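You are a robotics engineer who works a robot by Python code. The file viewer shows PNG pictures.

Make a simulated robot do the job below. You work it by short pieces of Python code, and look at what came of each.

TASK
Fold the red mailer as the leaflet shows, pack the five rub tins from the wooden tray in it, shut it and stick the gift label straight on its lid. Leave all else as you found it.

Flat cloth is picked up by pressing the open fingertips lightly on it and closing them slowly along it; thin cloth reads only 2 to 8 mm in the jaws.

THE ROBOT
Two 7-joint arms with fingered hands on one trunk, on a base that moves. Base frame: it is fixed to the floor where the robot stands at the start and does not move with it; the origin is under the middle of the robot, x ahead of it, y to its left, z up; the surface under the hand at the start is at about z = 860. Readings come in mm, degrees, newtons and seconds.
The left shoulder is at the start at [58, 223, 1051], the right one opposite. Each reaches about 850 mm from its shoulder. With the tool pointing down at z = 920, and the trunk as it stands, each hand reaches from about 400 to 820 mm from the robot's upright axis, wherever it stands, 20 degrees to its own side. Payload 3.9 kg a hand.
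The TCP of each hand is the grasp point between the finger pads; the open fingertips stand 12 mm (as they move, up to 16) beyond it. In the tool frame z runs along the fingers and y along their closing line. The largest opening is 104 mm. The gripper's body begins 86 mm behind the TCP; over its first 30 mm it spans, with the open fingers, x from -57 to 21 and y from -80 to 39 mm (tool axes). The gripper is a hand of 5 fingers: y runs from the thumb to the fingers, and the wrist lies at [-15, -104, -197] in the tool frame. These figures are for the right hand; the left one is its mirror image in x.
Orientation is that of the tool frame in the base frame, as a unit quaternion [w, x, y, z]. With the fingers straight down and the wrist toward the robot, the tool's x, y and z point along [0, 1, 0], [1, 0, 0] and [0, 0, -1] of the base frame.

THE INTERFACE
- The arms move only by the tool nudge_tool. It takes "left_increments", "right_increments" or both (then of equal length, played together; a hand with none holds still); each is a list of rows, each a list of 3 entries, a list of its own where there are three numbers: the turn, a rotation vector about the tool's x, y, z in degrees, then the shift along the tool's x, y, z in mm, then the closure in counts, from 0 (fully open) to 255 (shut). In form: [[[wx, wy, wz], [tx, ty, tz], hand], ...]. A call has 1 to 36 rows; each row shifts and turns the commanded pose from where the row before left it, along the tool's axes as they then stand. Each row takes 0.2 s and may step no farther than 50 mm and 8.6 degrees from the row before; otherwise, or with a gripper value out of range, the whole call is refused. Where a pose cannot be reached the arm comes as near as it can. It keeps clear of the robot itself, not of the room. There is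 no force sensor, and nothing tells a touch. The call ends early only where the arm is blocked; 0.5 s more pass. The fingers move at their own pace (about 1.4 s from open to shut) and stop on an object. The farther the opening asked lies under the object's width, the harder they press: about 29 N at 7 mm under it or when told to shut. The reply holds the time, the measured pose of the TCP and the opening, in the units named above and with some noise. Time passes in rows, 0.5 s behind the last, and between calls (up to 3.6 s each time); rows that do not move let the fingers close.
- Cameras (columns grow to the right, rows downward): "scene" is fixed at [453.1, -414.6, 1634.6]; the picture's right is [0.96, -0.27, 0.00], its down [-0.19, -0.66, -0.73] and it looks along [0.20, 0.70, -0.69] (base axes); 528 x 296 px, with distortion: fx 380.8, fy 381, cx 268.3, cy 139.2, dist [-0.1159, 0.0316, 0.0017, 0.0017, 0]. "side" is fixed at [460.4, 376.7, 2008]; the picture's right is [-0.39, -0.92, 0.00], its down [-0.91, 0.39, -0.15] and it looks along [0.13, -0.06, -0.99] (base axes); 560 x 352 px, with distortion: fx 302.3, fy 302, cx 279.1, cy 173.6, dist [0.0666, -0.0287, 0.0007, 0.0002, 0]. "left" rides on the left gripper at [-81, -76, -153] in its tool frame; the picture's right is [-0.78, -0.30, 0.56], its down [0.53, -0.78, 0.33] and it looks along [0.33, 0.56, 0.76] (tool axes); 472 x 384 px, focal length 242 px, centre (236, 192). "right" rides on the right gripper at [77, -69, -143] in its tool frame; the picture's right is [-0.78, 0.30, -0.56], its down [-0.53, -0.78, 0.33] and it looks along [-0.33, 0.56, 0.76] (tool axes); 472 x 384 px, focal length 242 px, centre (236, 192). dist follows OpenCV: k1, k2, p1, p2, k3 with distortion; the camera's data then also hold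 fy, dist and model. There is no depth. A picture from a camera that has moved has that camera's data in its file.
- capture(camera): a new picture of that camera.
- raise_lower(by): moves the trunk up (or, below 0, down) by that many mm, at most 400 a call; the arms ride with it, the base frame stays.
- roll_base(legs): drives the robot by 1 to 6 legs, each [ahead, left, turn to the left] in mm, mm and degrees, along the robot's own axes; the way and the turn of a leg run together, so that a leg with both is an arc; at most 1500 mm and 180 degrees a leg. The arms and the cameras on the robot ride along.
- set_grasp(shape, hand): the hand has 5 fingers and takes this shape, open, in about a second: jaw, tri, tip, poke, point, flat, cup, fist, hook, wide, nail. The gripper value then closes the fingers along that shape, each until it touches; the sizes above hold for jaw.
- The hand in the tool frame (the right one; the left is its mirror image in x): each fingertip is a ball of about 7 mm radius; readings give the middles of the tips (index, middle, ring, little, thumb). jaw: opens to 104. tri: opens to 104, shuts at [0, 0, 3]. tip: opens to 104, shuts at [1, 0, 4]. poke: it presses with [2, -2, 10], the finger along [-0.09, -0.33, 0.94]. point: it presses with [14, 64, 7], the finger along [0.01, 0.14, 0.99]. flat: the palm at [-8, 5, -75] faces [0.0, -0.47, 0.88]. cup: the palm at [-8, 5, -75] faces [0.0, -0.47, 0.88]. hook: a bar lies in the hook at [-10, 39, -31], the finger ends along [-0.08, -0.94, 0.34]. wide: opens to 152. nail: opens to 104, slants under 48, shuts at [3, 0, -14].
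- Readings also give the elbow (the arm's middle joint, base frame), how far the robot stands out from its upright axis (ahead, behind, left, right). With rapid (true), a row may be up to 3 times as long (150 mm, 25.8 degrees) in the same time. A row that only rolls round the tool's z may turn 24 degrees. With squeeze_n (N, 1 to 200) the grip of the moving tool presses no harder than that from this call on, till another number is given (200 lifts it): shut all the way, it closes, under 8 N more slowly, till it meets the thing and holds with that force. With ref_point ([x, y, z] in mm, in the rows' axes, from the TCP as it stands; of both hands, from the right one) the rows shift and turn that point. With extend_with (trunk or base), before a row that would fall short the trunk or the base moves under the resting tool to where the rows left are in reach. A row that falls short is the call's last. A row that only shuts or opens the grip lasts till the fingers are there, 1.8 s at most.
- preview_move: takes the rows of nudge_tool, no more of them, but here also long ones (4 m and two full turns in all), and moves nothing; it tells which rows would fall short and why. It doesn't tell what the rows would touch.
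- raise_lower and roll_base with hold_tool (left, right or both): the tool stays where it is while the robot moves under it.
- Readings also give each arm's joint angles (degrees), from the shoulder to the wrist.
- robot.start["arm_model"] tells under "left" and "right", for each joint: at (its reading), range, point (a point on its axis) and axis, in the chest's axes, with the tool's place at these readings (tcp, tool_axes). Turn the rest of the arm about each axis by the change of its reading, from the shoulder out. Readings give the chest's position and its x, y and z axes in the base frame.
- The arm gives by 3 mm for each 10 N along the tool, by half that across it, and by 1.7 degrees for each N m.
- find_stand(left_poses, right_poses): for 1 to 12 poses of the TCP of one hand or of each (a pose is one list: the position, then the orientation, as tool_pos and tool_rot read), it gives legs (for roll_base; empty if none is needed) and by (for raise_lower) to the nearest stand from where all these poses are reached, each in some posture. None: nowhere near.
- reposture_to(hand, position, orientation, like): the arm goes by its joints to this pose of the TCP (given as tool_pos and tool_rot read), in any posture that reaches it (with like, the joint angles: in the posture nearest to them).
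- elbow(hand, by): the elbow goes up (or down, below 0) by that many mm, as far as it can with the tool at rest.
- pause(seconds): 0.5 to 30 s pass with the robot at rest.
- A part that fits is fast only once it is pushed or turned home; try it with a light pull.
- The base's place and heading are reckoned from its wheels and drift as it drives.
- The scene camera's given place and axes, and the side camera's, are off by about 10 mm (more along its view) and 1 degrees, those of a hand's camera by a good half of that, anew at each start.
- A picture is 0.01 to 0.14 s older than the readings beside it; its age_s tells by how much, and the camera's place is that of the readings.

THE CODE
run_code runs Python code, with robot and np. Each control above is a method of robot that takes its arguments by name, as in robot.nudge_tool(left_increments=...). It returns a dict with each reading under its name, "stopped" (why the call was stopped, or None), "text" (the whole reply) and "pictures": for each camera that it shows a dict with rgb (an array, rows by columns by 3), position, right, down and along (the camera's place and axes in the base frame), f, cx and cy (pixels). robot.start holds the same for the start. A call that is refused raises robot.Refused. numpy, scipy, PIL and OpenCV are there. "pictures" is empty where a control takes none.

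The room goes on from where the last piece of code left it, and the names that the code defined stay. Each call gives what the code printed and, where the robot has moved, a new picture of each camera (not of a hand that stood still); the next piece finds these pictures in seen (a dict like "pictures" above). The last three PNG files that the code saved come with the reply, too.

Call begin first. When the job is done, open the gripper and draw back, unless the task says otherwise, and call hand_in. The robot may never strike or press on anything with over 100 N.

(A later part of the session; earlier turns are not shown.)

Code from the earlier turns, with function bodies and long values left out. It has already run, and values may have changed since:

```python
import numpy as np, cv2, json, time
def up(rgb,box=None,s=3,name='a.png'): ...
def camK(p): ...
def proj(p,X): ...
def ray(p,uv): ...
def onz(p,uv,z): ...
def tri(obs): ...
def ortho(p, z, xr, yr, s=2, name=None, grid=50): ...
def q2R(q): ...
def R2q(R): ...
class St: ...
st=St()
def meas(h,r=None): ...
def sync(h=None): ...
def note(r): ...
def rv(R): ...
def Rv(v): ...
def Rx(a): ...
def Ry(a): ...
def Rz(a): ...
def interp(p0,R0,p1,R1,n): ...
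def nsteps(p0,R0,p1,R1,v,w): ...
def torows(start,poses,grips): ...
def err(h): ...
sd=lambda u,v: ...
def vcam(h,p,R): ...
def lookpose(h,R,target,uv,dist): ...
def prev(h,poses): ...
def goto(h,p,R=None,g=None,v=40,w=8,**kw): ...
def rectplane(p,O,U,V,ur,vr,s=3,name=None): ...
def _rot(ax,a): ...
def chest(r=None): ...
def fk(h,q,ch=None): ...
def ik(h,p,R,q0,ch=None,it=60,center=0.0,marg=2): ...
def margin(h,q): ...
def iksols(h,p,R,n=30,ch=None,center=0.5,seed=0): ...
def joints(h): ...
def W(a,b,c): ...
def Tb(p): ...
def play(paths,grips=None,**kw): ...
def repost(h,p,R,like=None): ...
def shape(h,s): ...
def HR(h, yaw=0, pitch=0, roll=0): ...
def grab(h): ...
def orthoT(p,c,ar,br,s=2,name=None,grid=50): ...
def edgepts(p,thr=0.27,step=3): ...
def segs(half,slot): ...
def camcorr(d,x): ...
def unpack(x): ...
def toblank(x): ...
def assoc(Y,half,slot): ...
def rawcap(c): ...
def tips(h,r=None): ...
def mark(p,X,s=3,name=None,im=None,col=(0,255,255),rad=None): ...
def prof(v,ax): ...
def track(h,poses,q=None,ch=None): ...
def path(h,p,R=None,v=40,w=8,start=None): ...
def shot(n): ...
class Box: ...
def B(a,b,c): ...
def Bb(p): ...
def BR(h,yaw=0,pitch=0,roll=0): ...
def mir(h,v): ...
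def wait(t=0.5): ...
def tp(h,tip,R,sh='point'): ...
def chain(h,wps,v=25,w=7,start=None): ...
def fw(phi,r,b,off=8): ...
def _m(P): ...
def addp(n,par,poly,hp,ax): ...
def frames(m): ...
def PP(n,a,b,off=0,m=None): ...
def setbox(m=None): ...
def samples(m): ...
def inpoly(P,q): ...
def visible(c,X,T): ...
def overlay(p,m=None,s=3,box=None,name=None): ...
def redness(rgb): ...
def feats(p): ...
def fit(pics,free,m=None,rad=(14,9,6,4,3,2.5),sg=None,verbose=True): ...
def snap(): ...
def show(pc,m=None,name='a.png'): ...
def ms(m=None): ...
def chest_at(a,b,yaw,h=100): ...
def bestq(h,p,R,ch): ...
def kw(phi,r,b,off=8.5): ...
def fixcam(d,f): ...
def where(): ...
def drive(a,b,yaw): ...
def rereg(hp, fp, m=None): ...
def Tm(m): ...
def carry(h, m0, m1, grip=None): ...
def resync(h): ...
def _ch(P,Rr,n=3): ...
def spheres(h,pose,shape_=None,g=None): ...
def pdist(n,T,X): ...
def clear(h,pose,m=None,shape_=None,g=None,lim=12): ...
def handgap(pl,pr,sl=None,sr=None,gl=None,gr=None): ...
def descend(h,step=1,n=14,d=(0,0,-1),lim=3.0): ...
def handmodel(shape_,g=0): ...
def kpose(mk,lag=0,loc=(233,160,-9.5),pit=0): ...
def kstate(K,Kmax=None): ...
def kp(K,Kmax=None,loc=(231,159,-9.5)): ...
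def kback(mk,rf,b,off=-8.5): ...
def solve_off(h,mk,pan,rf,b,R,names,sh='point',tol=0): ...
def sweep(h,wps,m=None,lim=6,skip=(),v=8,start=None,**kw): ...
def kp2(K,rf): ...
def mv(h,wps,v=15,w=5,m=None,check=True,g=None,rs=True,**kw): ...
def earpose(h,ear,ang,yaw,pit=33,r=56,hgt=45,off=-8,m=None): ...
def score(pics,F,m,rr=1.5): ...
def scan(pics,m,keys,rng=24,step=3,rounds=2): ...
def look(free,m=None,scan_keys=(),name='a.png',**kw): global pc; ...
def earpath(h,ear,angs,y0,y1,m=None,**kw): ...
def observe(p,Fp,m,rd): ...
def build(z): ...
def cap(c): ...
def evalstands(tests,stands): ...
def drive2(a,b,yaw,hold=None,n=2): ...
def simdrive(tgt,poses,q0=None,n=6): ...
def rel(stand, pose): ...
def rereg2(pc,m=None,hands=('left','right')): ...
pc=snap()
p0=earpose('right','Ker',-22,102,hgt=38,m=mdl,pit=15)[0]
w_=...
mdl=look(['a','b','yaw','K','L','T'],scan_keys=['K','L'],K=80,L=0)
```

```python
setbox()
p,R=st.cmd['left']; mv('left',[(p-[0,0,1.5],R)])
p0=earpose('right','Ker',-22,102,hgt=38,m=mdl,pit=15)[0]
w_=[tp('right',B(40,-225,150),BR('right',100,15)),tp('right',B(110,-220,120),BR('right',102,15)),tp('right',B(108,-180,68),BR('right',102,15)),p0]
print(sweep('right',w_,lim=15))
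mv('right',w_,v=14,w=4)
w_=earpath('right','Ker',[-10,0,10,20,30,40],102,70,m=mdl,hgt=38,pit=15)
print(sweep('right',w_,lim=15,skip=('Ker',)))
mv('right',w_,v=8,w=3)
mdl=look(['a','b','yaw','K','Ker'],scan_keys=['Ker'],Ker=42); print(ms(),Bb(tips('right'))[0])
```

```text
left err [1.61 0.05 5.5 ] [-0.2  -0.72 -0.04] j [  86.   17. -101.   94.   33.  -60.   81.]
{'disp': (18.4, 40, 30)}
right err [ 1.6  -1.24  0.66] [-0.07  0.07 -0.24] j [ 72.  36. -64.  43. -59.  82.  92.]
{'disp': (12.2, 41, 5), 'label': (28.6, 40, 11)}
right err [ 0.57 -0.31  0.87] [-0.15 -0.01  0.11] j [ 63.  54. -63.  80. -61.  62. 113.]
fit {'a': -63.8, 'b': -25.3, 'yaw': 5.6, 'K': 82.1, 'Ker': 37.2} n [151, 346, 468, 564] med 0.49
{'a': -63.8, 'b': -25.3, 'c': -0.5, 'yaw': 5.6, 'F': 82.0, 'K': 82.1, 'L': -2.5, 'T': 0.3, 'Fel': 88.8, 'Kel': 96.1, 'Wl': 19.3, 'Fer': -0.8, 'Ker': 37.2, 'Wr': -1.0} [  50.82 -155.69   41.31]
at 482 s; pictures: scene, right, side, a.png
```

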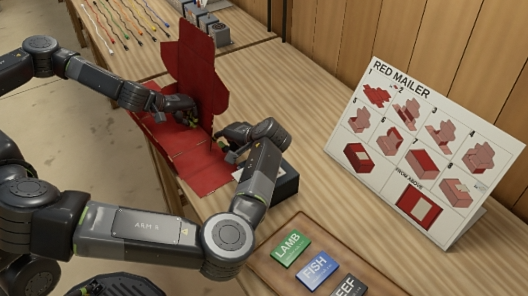

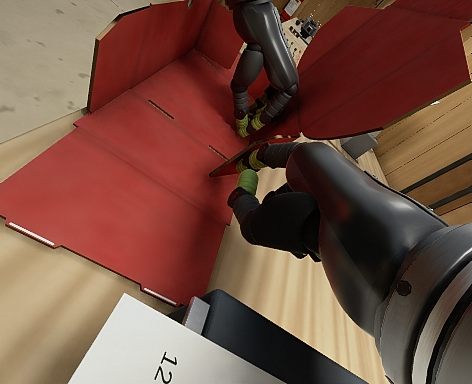

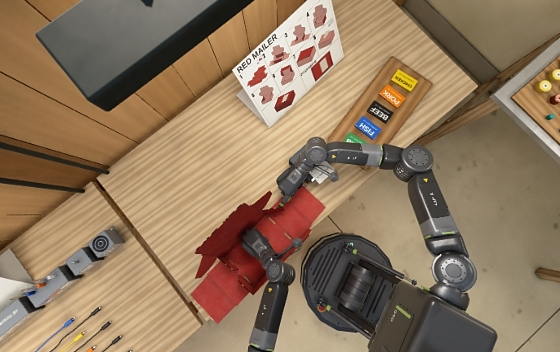

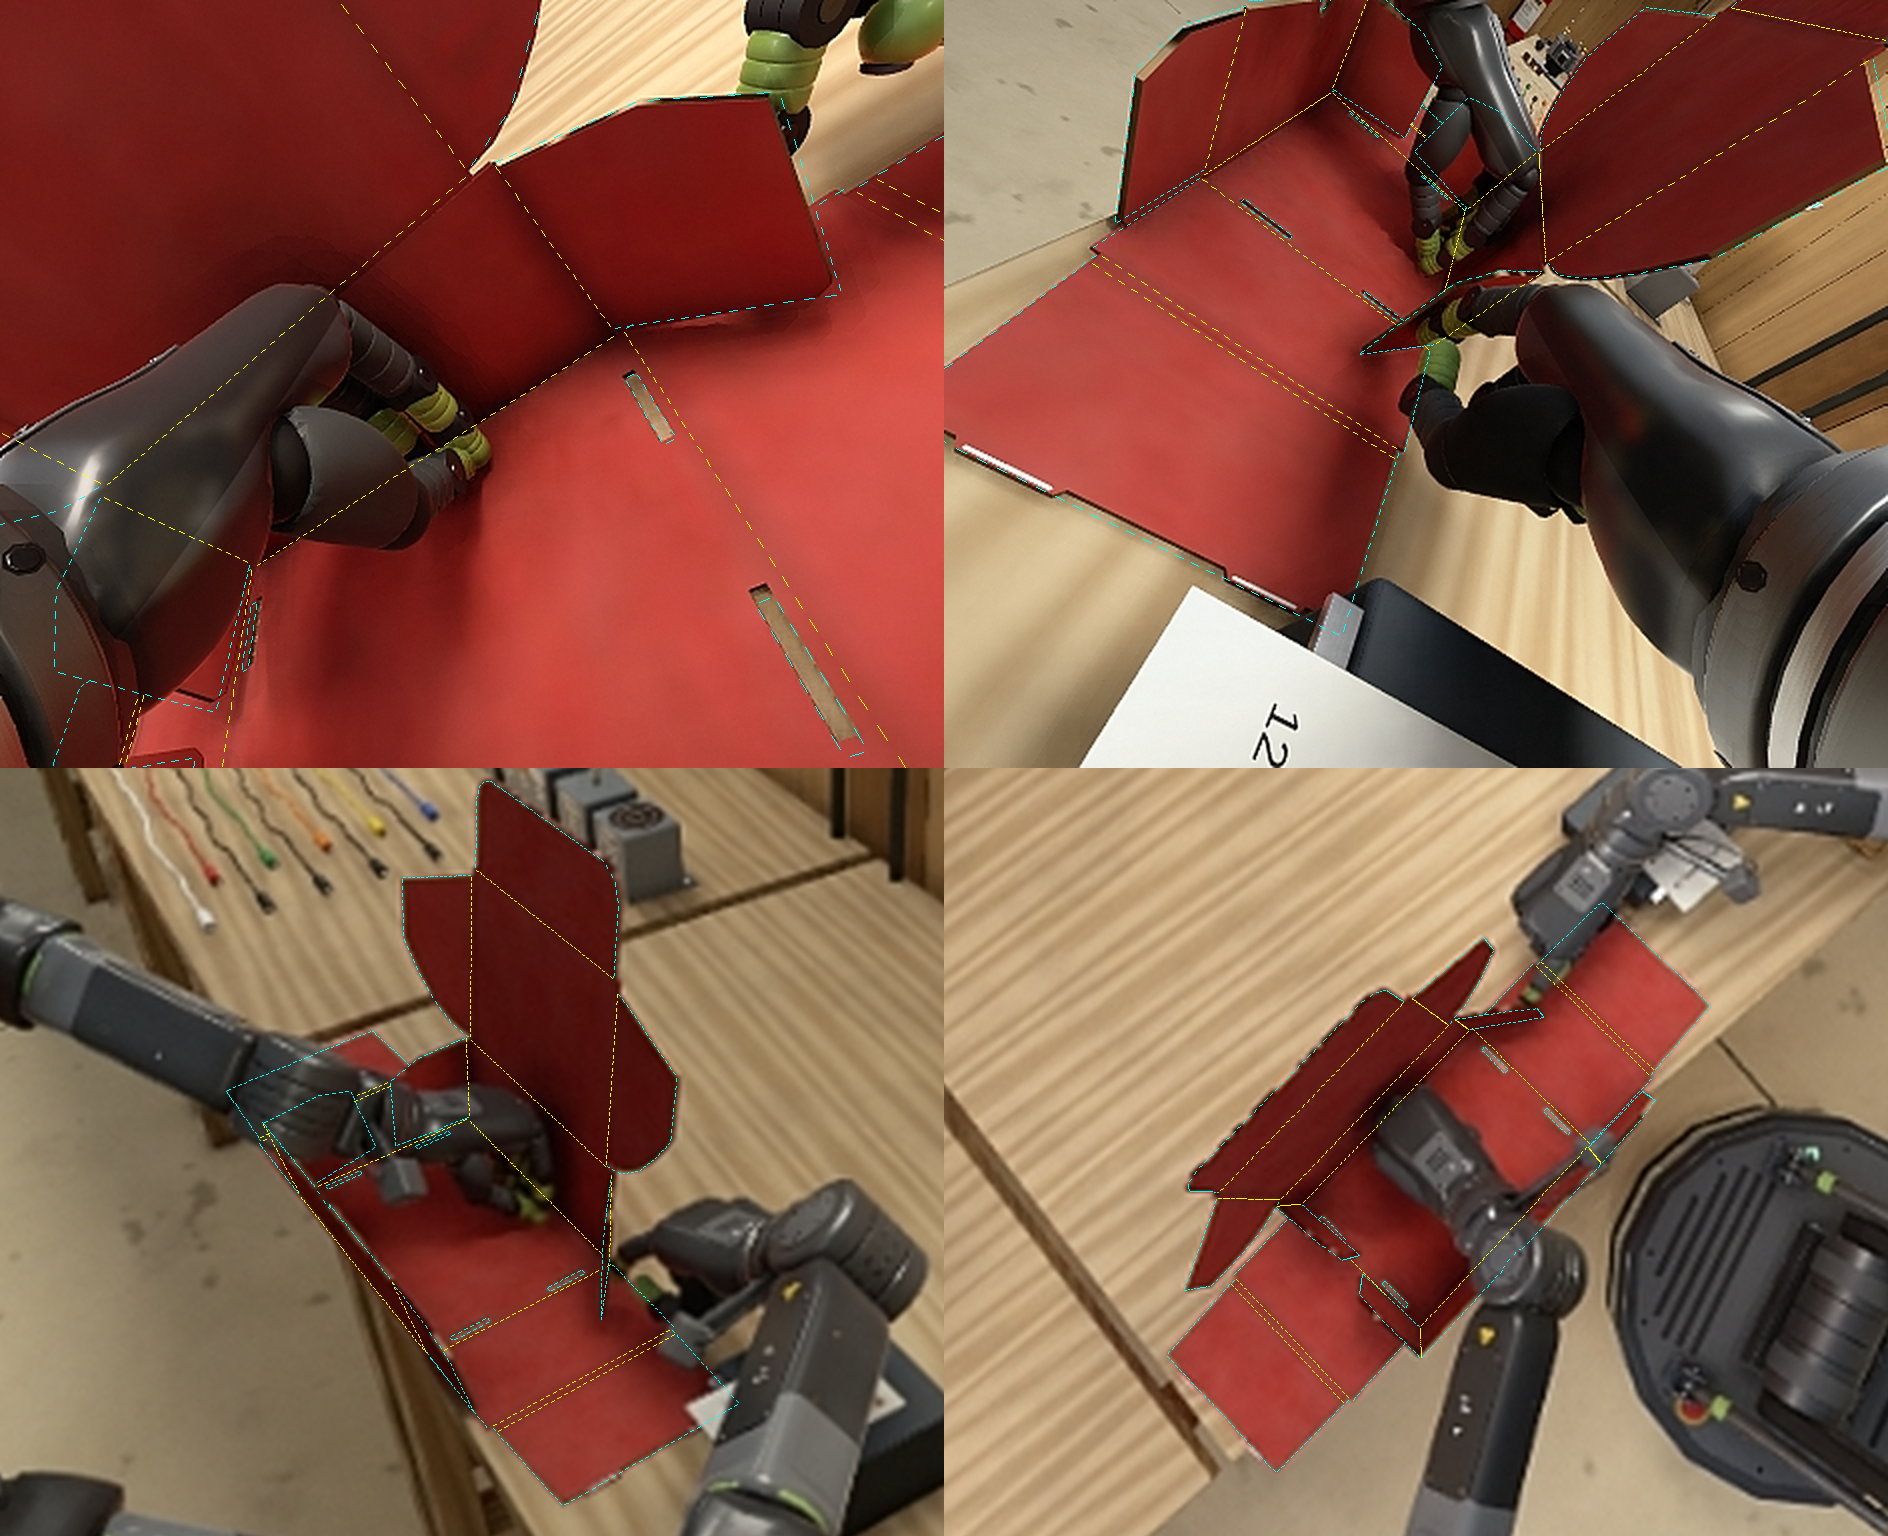

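```python
w_=[earpose('right','Ker',a,102-32*a/130,hgt=38,m=mdl,pit=15+max(0,a-60)/70*13)[0] for a in [50,60,70,80,90,100,110,120,131]]
print(sweep('right',w_,lim=15,skip=('Ker',)),handgap(st.cmd['left'],w_[-1]))
mv('right',w_,v=8,w=3)
mdl=look(['a','b','yaw','K','Ker'],scan_keys=['Ker'],Ker=128,name=None); print(ms(),Bb(tips('right'))[0])
w_=w_[::-1][1:5]+[tp('right',B(0,-170,70),BR('right',80,24))]
mv('right',w_,v=10,w=3)
mdl=look(['a','b','yaw','K','Ker'],scan_keys=['Ker'],Ker=92); print(ms(),Bb(tips('right'))[0])
```

```text
{'disp': (18.4, 41, 0), 'label': (10.4, 74, 17)} 34.3
right err [-0.22  0.14 -0.48] [0.19 0.06 0.07] j [ 56.  58. -71. 104. -84.  19. 150.]
fit {'a': -64.9, 'b': -25.6, 'yaw': 5.5, 'K': 81.6, 'Ker': 129.1} n [130, 321, 375, 542] med 0.48
{'a': -64.9, 'b': -25.6, 'c': -0.5, 'yaw': 5.5, 'F': 82.0, 'K': 81.6, 'L': -2.5, 'T': 0.3, 'Fel': 88.8, 'Kel': 96.1, 'Wl': 19.3, 'Fer': -0.8, 'Ker': 129.1, 'Wr': -1.0} [ 33.17 -77.24  42.61]
right err [-0.29 -0.03  1.22] [ 0.05 -0.08 -0.13] j [ 51.  71. -59. 105. -56.  38. 120.]
fit {'a': -64.0, 'b': -25.3, 'yaw': 5.8, 'K': 81.8, 'Ker': 86.3} n [172, 428, 433, 576] med 0.49
{'a': -64.0, 'b': -25.3, 'c': -0.5, 'yaw': 5.8, 'F': 82.0, 'K': 81.8, 'L': -2.5, 'T': 0.3, 'Fel': 88.8, 'Kel': 96.1, 'Wl': 19.3, 'Fer': -0.8, 'Ker': 86.3, 'Wr': -1.0} [   0.13 -171.     70.56]
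at 490 s; pictures: scene, right, side, a.png
```

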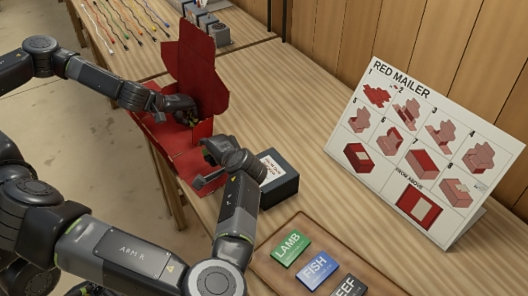

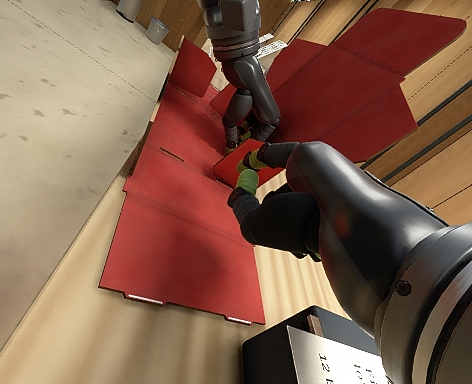

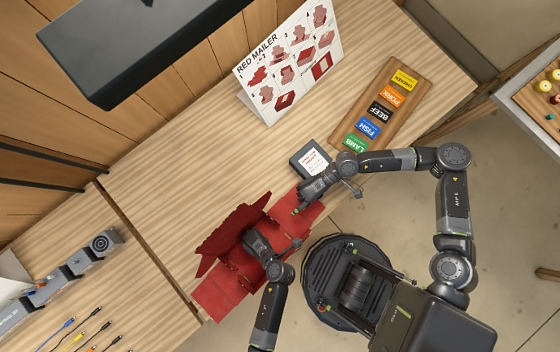

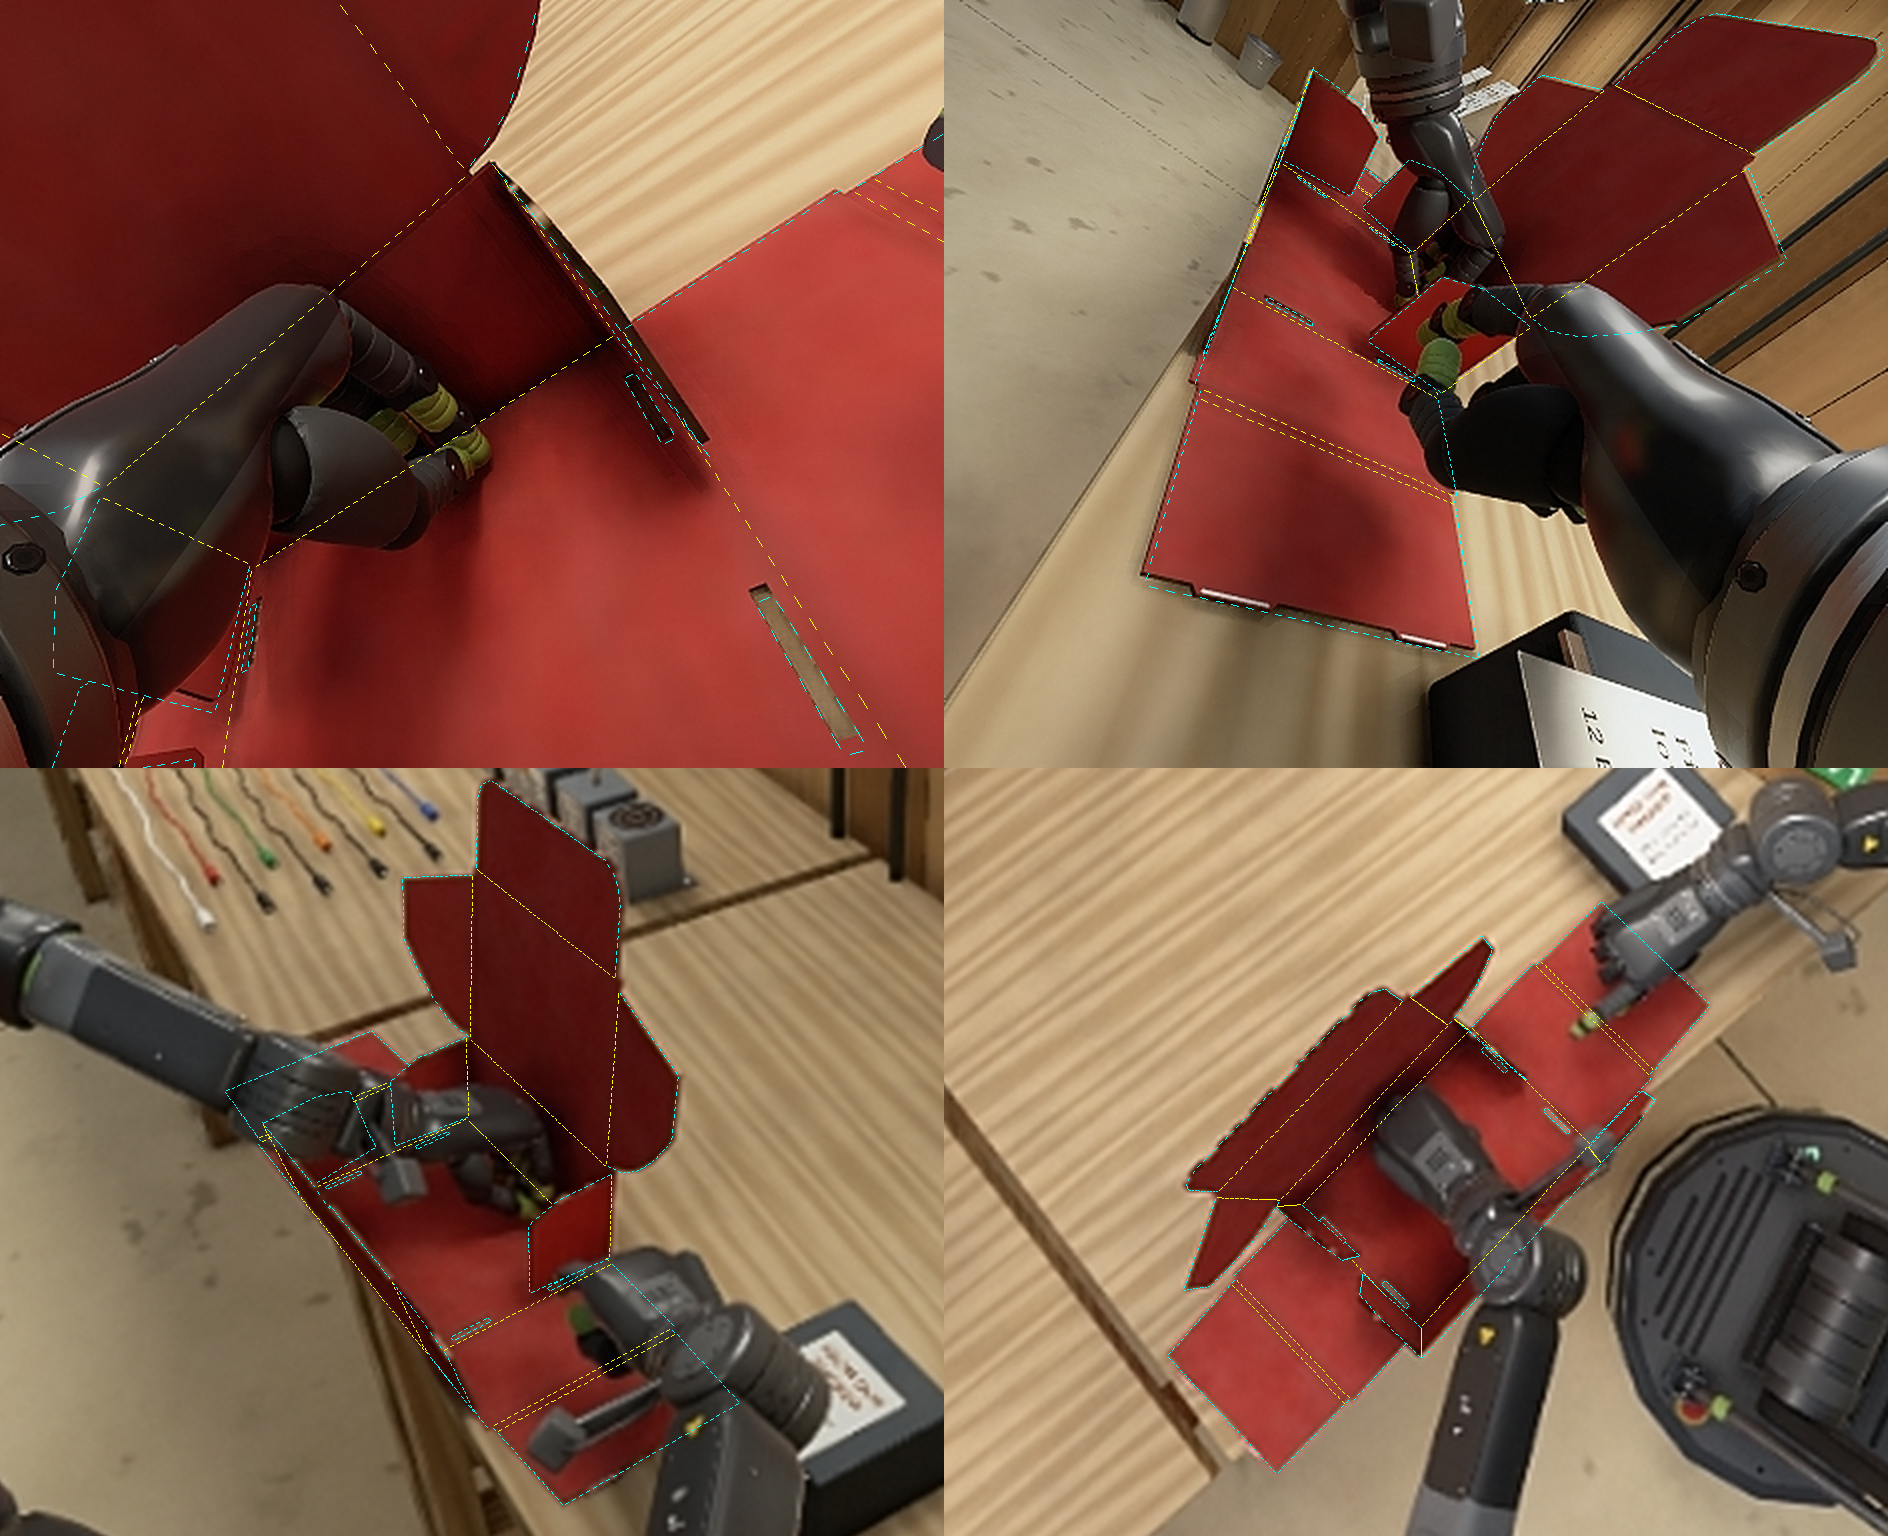

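```python
p,R=st.cmd['left']
mv('left',[(p,BR('left',0,20))],w=2.5)
mv('left',[(B(42,-25,18),BR('left',0,20)),(B(0,-25,45),BR('left',0,5))],v=10,w=3)
mv('right',[tp('right',B(-20,-185,125),BR('right',80,26))],v=15)
simdrive((-610,-170,14),{h:st.cmd[h] for h in ['left','right']},n=2)
drive2(-610,-170,14,'both',1)
pc=snap(); mdl=rereg2(pc); setbox()
mdl=look(['a','b','yaw','F','K','L','Ker','Fer'],scan_keys=['K']); setbox(); print(ms())
```

```text
left err [0.81 0.75 4.9 ] [ 0.29  0.02 -0.01] j [  83.   18. -103.   98.   18.  -62.   89.]
left err [-0.51 -0.25  1.  ] [-0.16 -0.16 -0.08] j [  91.   20. -100.  102.   44.  -67.   80.]
right err [ 0.57 -0.96 -0.18] [-0.29 -0.1  -0.2 ] j [ 52.  78. -56. 111. -51.  39. 123.]
0.0 [('left', 0.0, 41, 103), ('right', 0.0, 32, 112)]
0.5 [('left', 0.0, 40, 97), ('right', 0.0, 44, 100)]
1.0 [('left', 0.0, 40, 92), ('right', 0.0, 57, 87)]
stand [-607.18 -169.86   14.1 ] []
fit {'a': -63.4, 'b': -25.7, 'yaw': 5.0} n [215, 350] med 0.76
fit {'a': -64.0, 'b': -25.5, 'yaw': 5.7} n [349, 496] med 0.51
fix [ 3.52 -6.15 -1.15]
fit {'a': -63.1, 'b': -25.7, 'yaw': 5.0, 'F': 82.0, 'K': 87.2, 'L': -2.4, 'Ker': 84.4, 'Fer': -4.5} n [228, 393, 444, 576] med 0.53
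{'a': -63.1, 'b': -25.7, 'c': -0.5, 'yaw': 5.0, 'F': 82.0, 'K': 87.2, 'L': -2.4, 'T': 0.3, 'Fel': 88.8, 'Kel': 96.1, 'Wl': 19.3, 'Fer': -4.5, 'Ker': 84.4, 'Wr': -1.0}
at 497 s; pictures: scene, right, left, side, a.png
```

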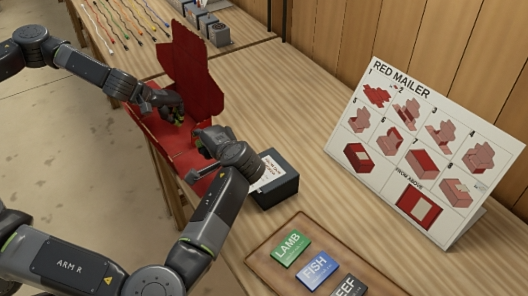

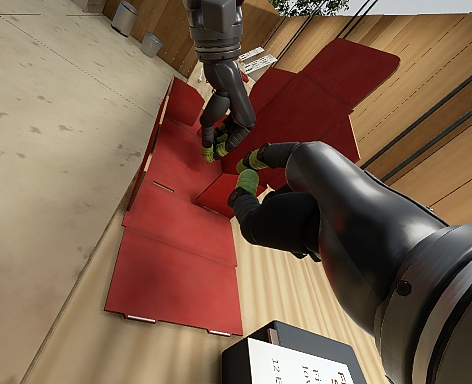

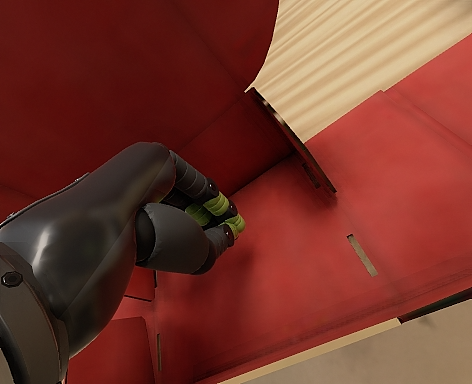

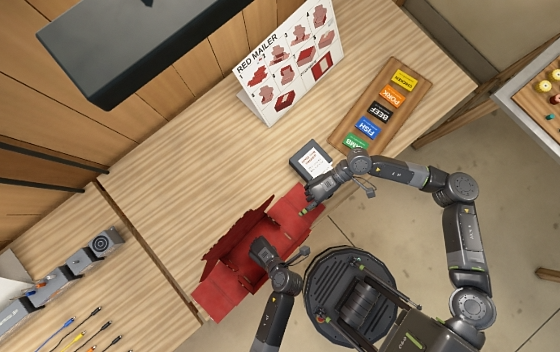

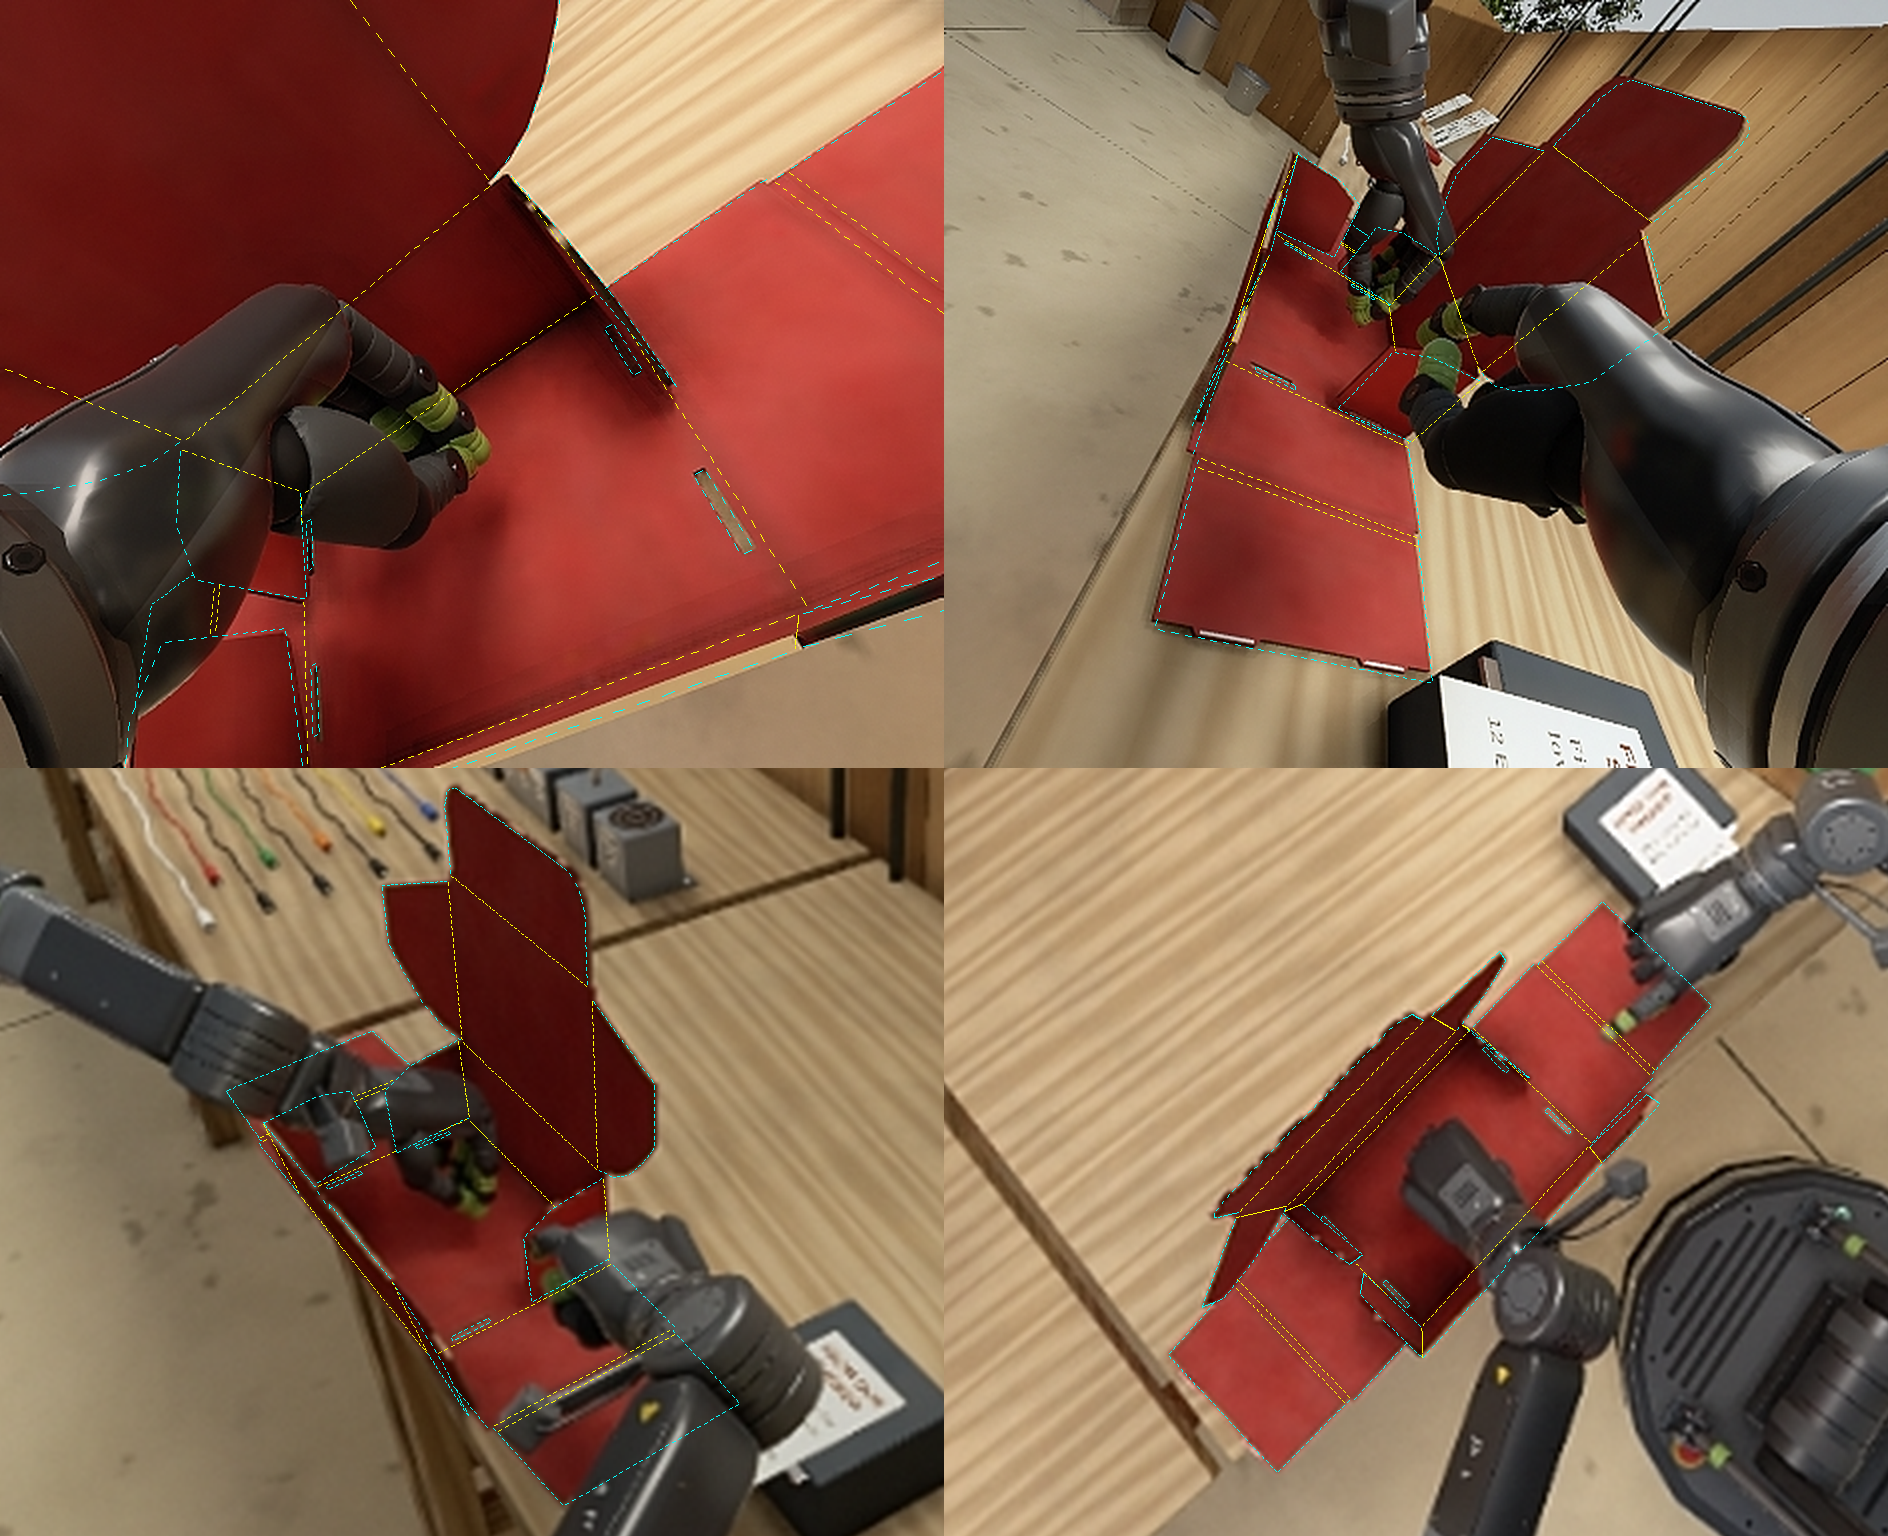

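```python
mdl['Fer']=0; mdl['yaw']=5.3; setbox()
R_=BR('left',0,4)
mv('left',[(B(-25,-25,35),R_),(B(-31,-25,18),R_)],v=12,w=3)
mv('left',[(B(-31,-25,5),R_)],v=4)
mF=dict(mdl,F=86)
p0=earpose('right','Fer',-25,70,hgt=38,m=mdl,pit=28)[0]
w_=[(p0[0]+[0,0,90],p0[1]),p0]
w2=earpath('right','Fer',[-15,-5,5,15,25,35,45,55,65,75,85,95,105,115,125,133],70,92,m=mF,hgt=38,pit=28)
print(sweep('right',w_,lim=15),sweep('right',w2,lim=15,skip=('Fer',),start=p0),track('right',chain('right',w_+w2))[:2])
mv('right',w_,v=20,w=5)
mv('right',w2[:7],v=8,w=3)
mdl=look(['a','b','yaw','F','Fer'],scan_keys=['Fer','F'],Fer=44,F=88); print(ms(),Bb(tips('right'))[0])
```

```text
left err [ 1.06  0.08 -0.2 ] [ 0.2  -0.09  0.04] j [  88.   18. -100.   97.   42.  -69.   83.]
left err [ 0.96 -0.12  7.1 ] [ 0.07 -0.7   0.13] j [  87.   18. -100.   96.   41.  -69.   83.]
{} {'label': (-0.2, 74, 25), 'disp': (15.8, 74, 28), 'Ker': (5.1, 23, 30)} (np.float64(0.007965075550243254), 23.88778264559288)
right err [-0.59 -0.51  0.23] [0.26 0.09 0.08] j [ 40.  71. -61. 113. -56.  23. 116.]
right err [-0.49 -0.58  0.9 ] [ 0.02 -0.07  0.23] j [ 49.  59. -57.  92. -52.  44. 108.]
fit {'a': -65.2, 'b': -25.4, 'yaw': 4.9, 'F': 90.5, 'Fer': 43.9} n [265, 285, 437, 579] med 0.62
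{'a': -65.2, 'b': -25.4, 'c': -0.5, 'yaw': 4.9, 'F': 90.5, 'K': 87.2, 'L': -2.4, 'T': 0.3, 'Fel': 88.8, 'Kel': 96.1, 'Wl': 19.3, 'Fer': 43.9, 'Ker': 84.4, 'Wr': -1.0} [ -43.68 -152.41   40.54]
at 506 s; pictures: scene, right, left, side, a.png
```

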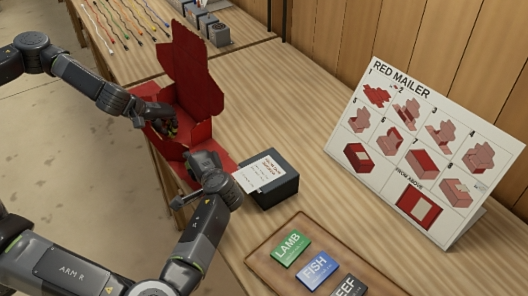

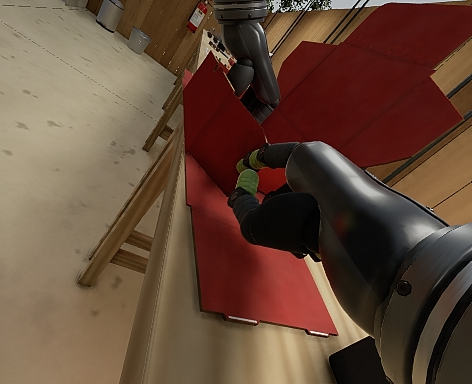

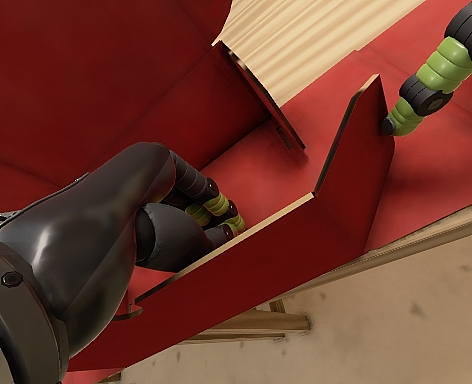

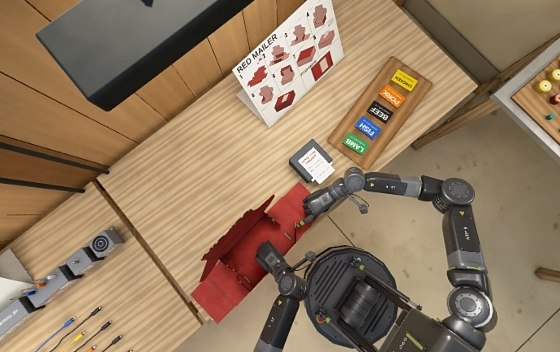

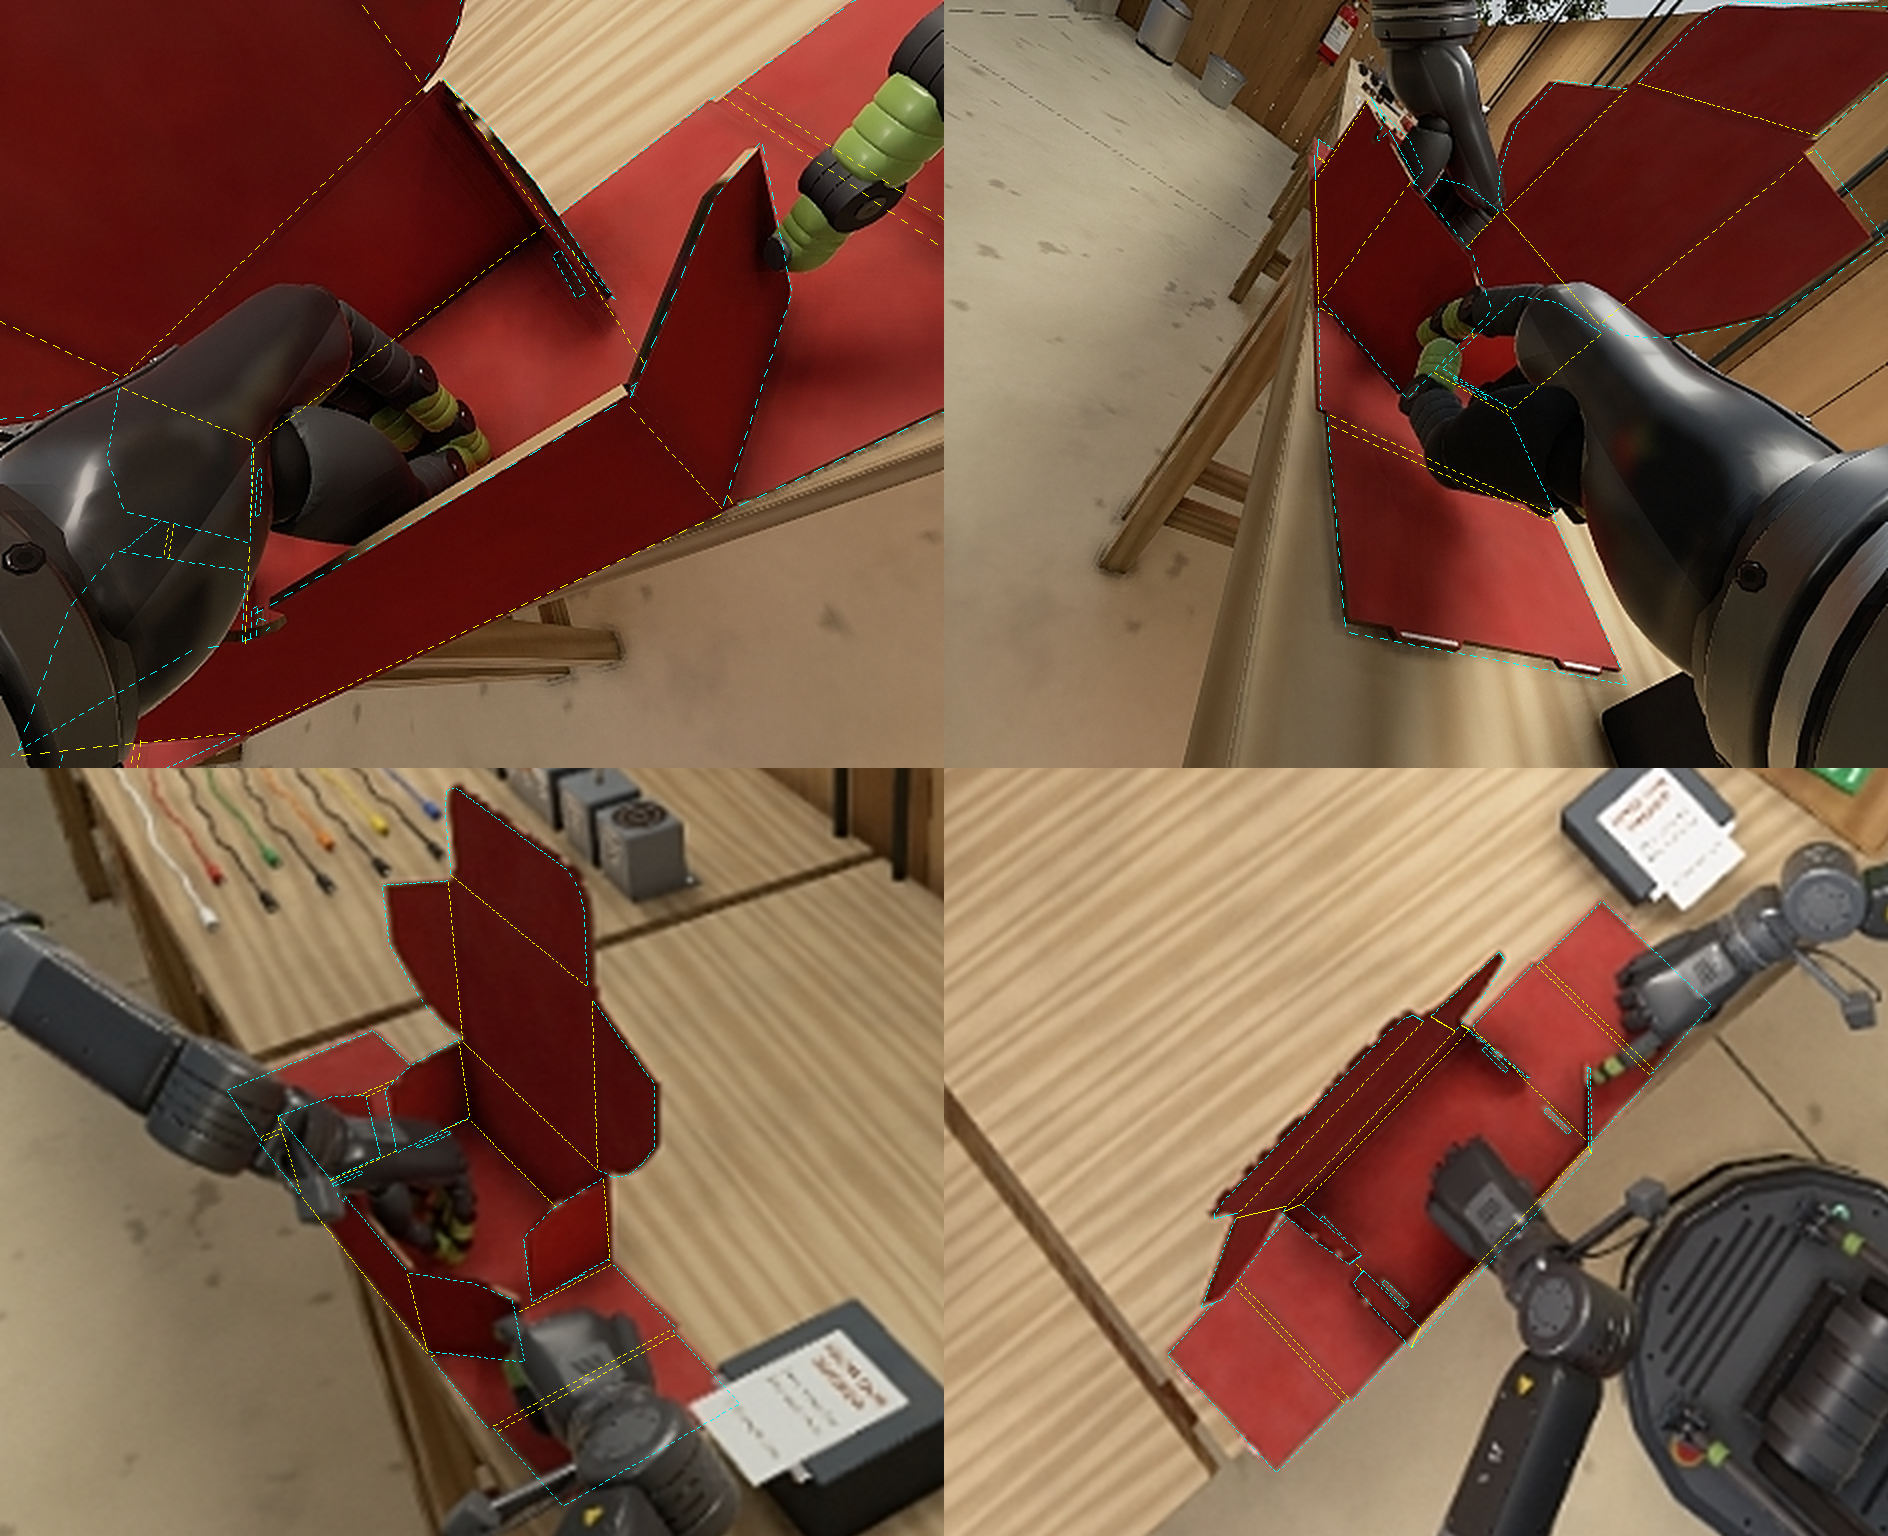

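```python
setbox(); mF=dict(mdl,F=89.5)
p,R=st.cmd['left']; mv('left',[(p,BR('left',0,6))],w=2)
w2=[earpose('right','Fer',a,78+6*(a-45)/88,hgt=38,m=mF,pit=max(19,28-(a-45)*.25))[0] for a in [55,65,75,85,95,105,115,125,132]]
s_=sweep('right',w2,lim=15,skip=('Fer',)); print(s_,handgap(st.cmd['left'],w2[-1]))
assert s_.get('label',(99,))[0]>12
mv('right',w2,v=8,w=3)
mdl=look(['a','b','yaw','F','Fer'],scan_keys=['Fer'],Fer=130,name=None); print(ms(),Bb(tips('right'))[0])
w_=w2[::-1][1:5]+[tp('right',B(-30,-175,70),BR('right',75,22))]
mv('right',w_,v=10,w=3)
mdl=look(['a','b','yaw','F','Fer','Ker'],scan_keys=['Fer'],Fer=90); print(ms(),Bb(tips('right'))[0])
```

```text
left err [ 1.26 -0.02  6.7 ] [-0.02 -0.53  0.06] j [  87.   19. -101.   97.   38.  -68.   85.]
{'label': (17.4, 69, 1), 'Ker': (8.0, 23, 16)} 29.1
right err [0.51 0.71 0.  ] [ 0.18  0.07 -0.03] j [ 63.  46. -67.  86. -66.  49. 123.]
fit {'a': -64.6, 'b': -26.2, 'yaw': 4.8, 'F': 89.3, 'Fer': 128.6} n [180, 282, 403, 573] med 0.58
{'a': -64.6, 'b': -26.2, 'c': -0.5, 'yaw': 4.8, 'F': 89.3, 'K': 87.2, 'L': -2.4, 'T': 0.3, 'Fel': 88.8, 'Kel': 96.1, 'Wl': 19.3, 'Fer': 128.6, 'Ker': 84.4, 'Wr': -1.0} [-27.46 -75.76  38.2 ]
right err [-1.27  0.17 -1.1 ] [-0.29  0.11  0.19] j [ 57.  63. -61.  95. -59.  46. 121.]
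fit {'a': -65.8, 'b': -26.7, 'yaw': 5.3, 'F': 89.3, 'Fer': 89.2, 'Ker': 85.5} n [243, 374, 426, 576] med 0.74
{'a': -65.8, 'b': -26.7, 'c': -0.5, 'yaw': 5.3, 'F': 89.3, 'K': 87.2, 'L': -2.4, 'T': 0.3, 'Fel': 88.8, 'Kel': 96.1, 'Wl': 19.3, 'Fer': 89.2, 'Ker': 85.5, 'Wr': -1.0} [ -31.19 -174.95   68.72]
at 514 s; pictures: scene, right, side, a.png
```

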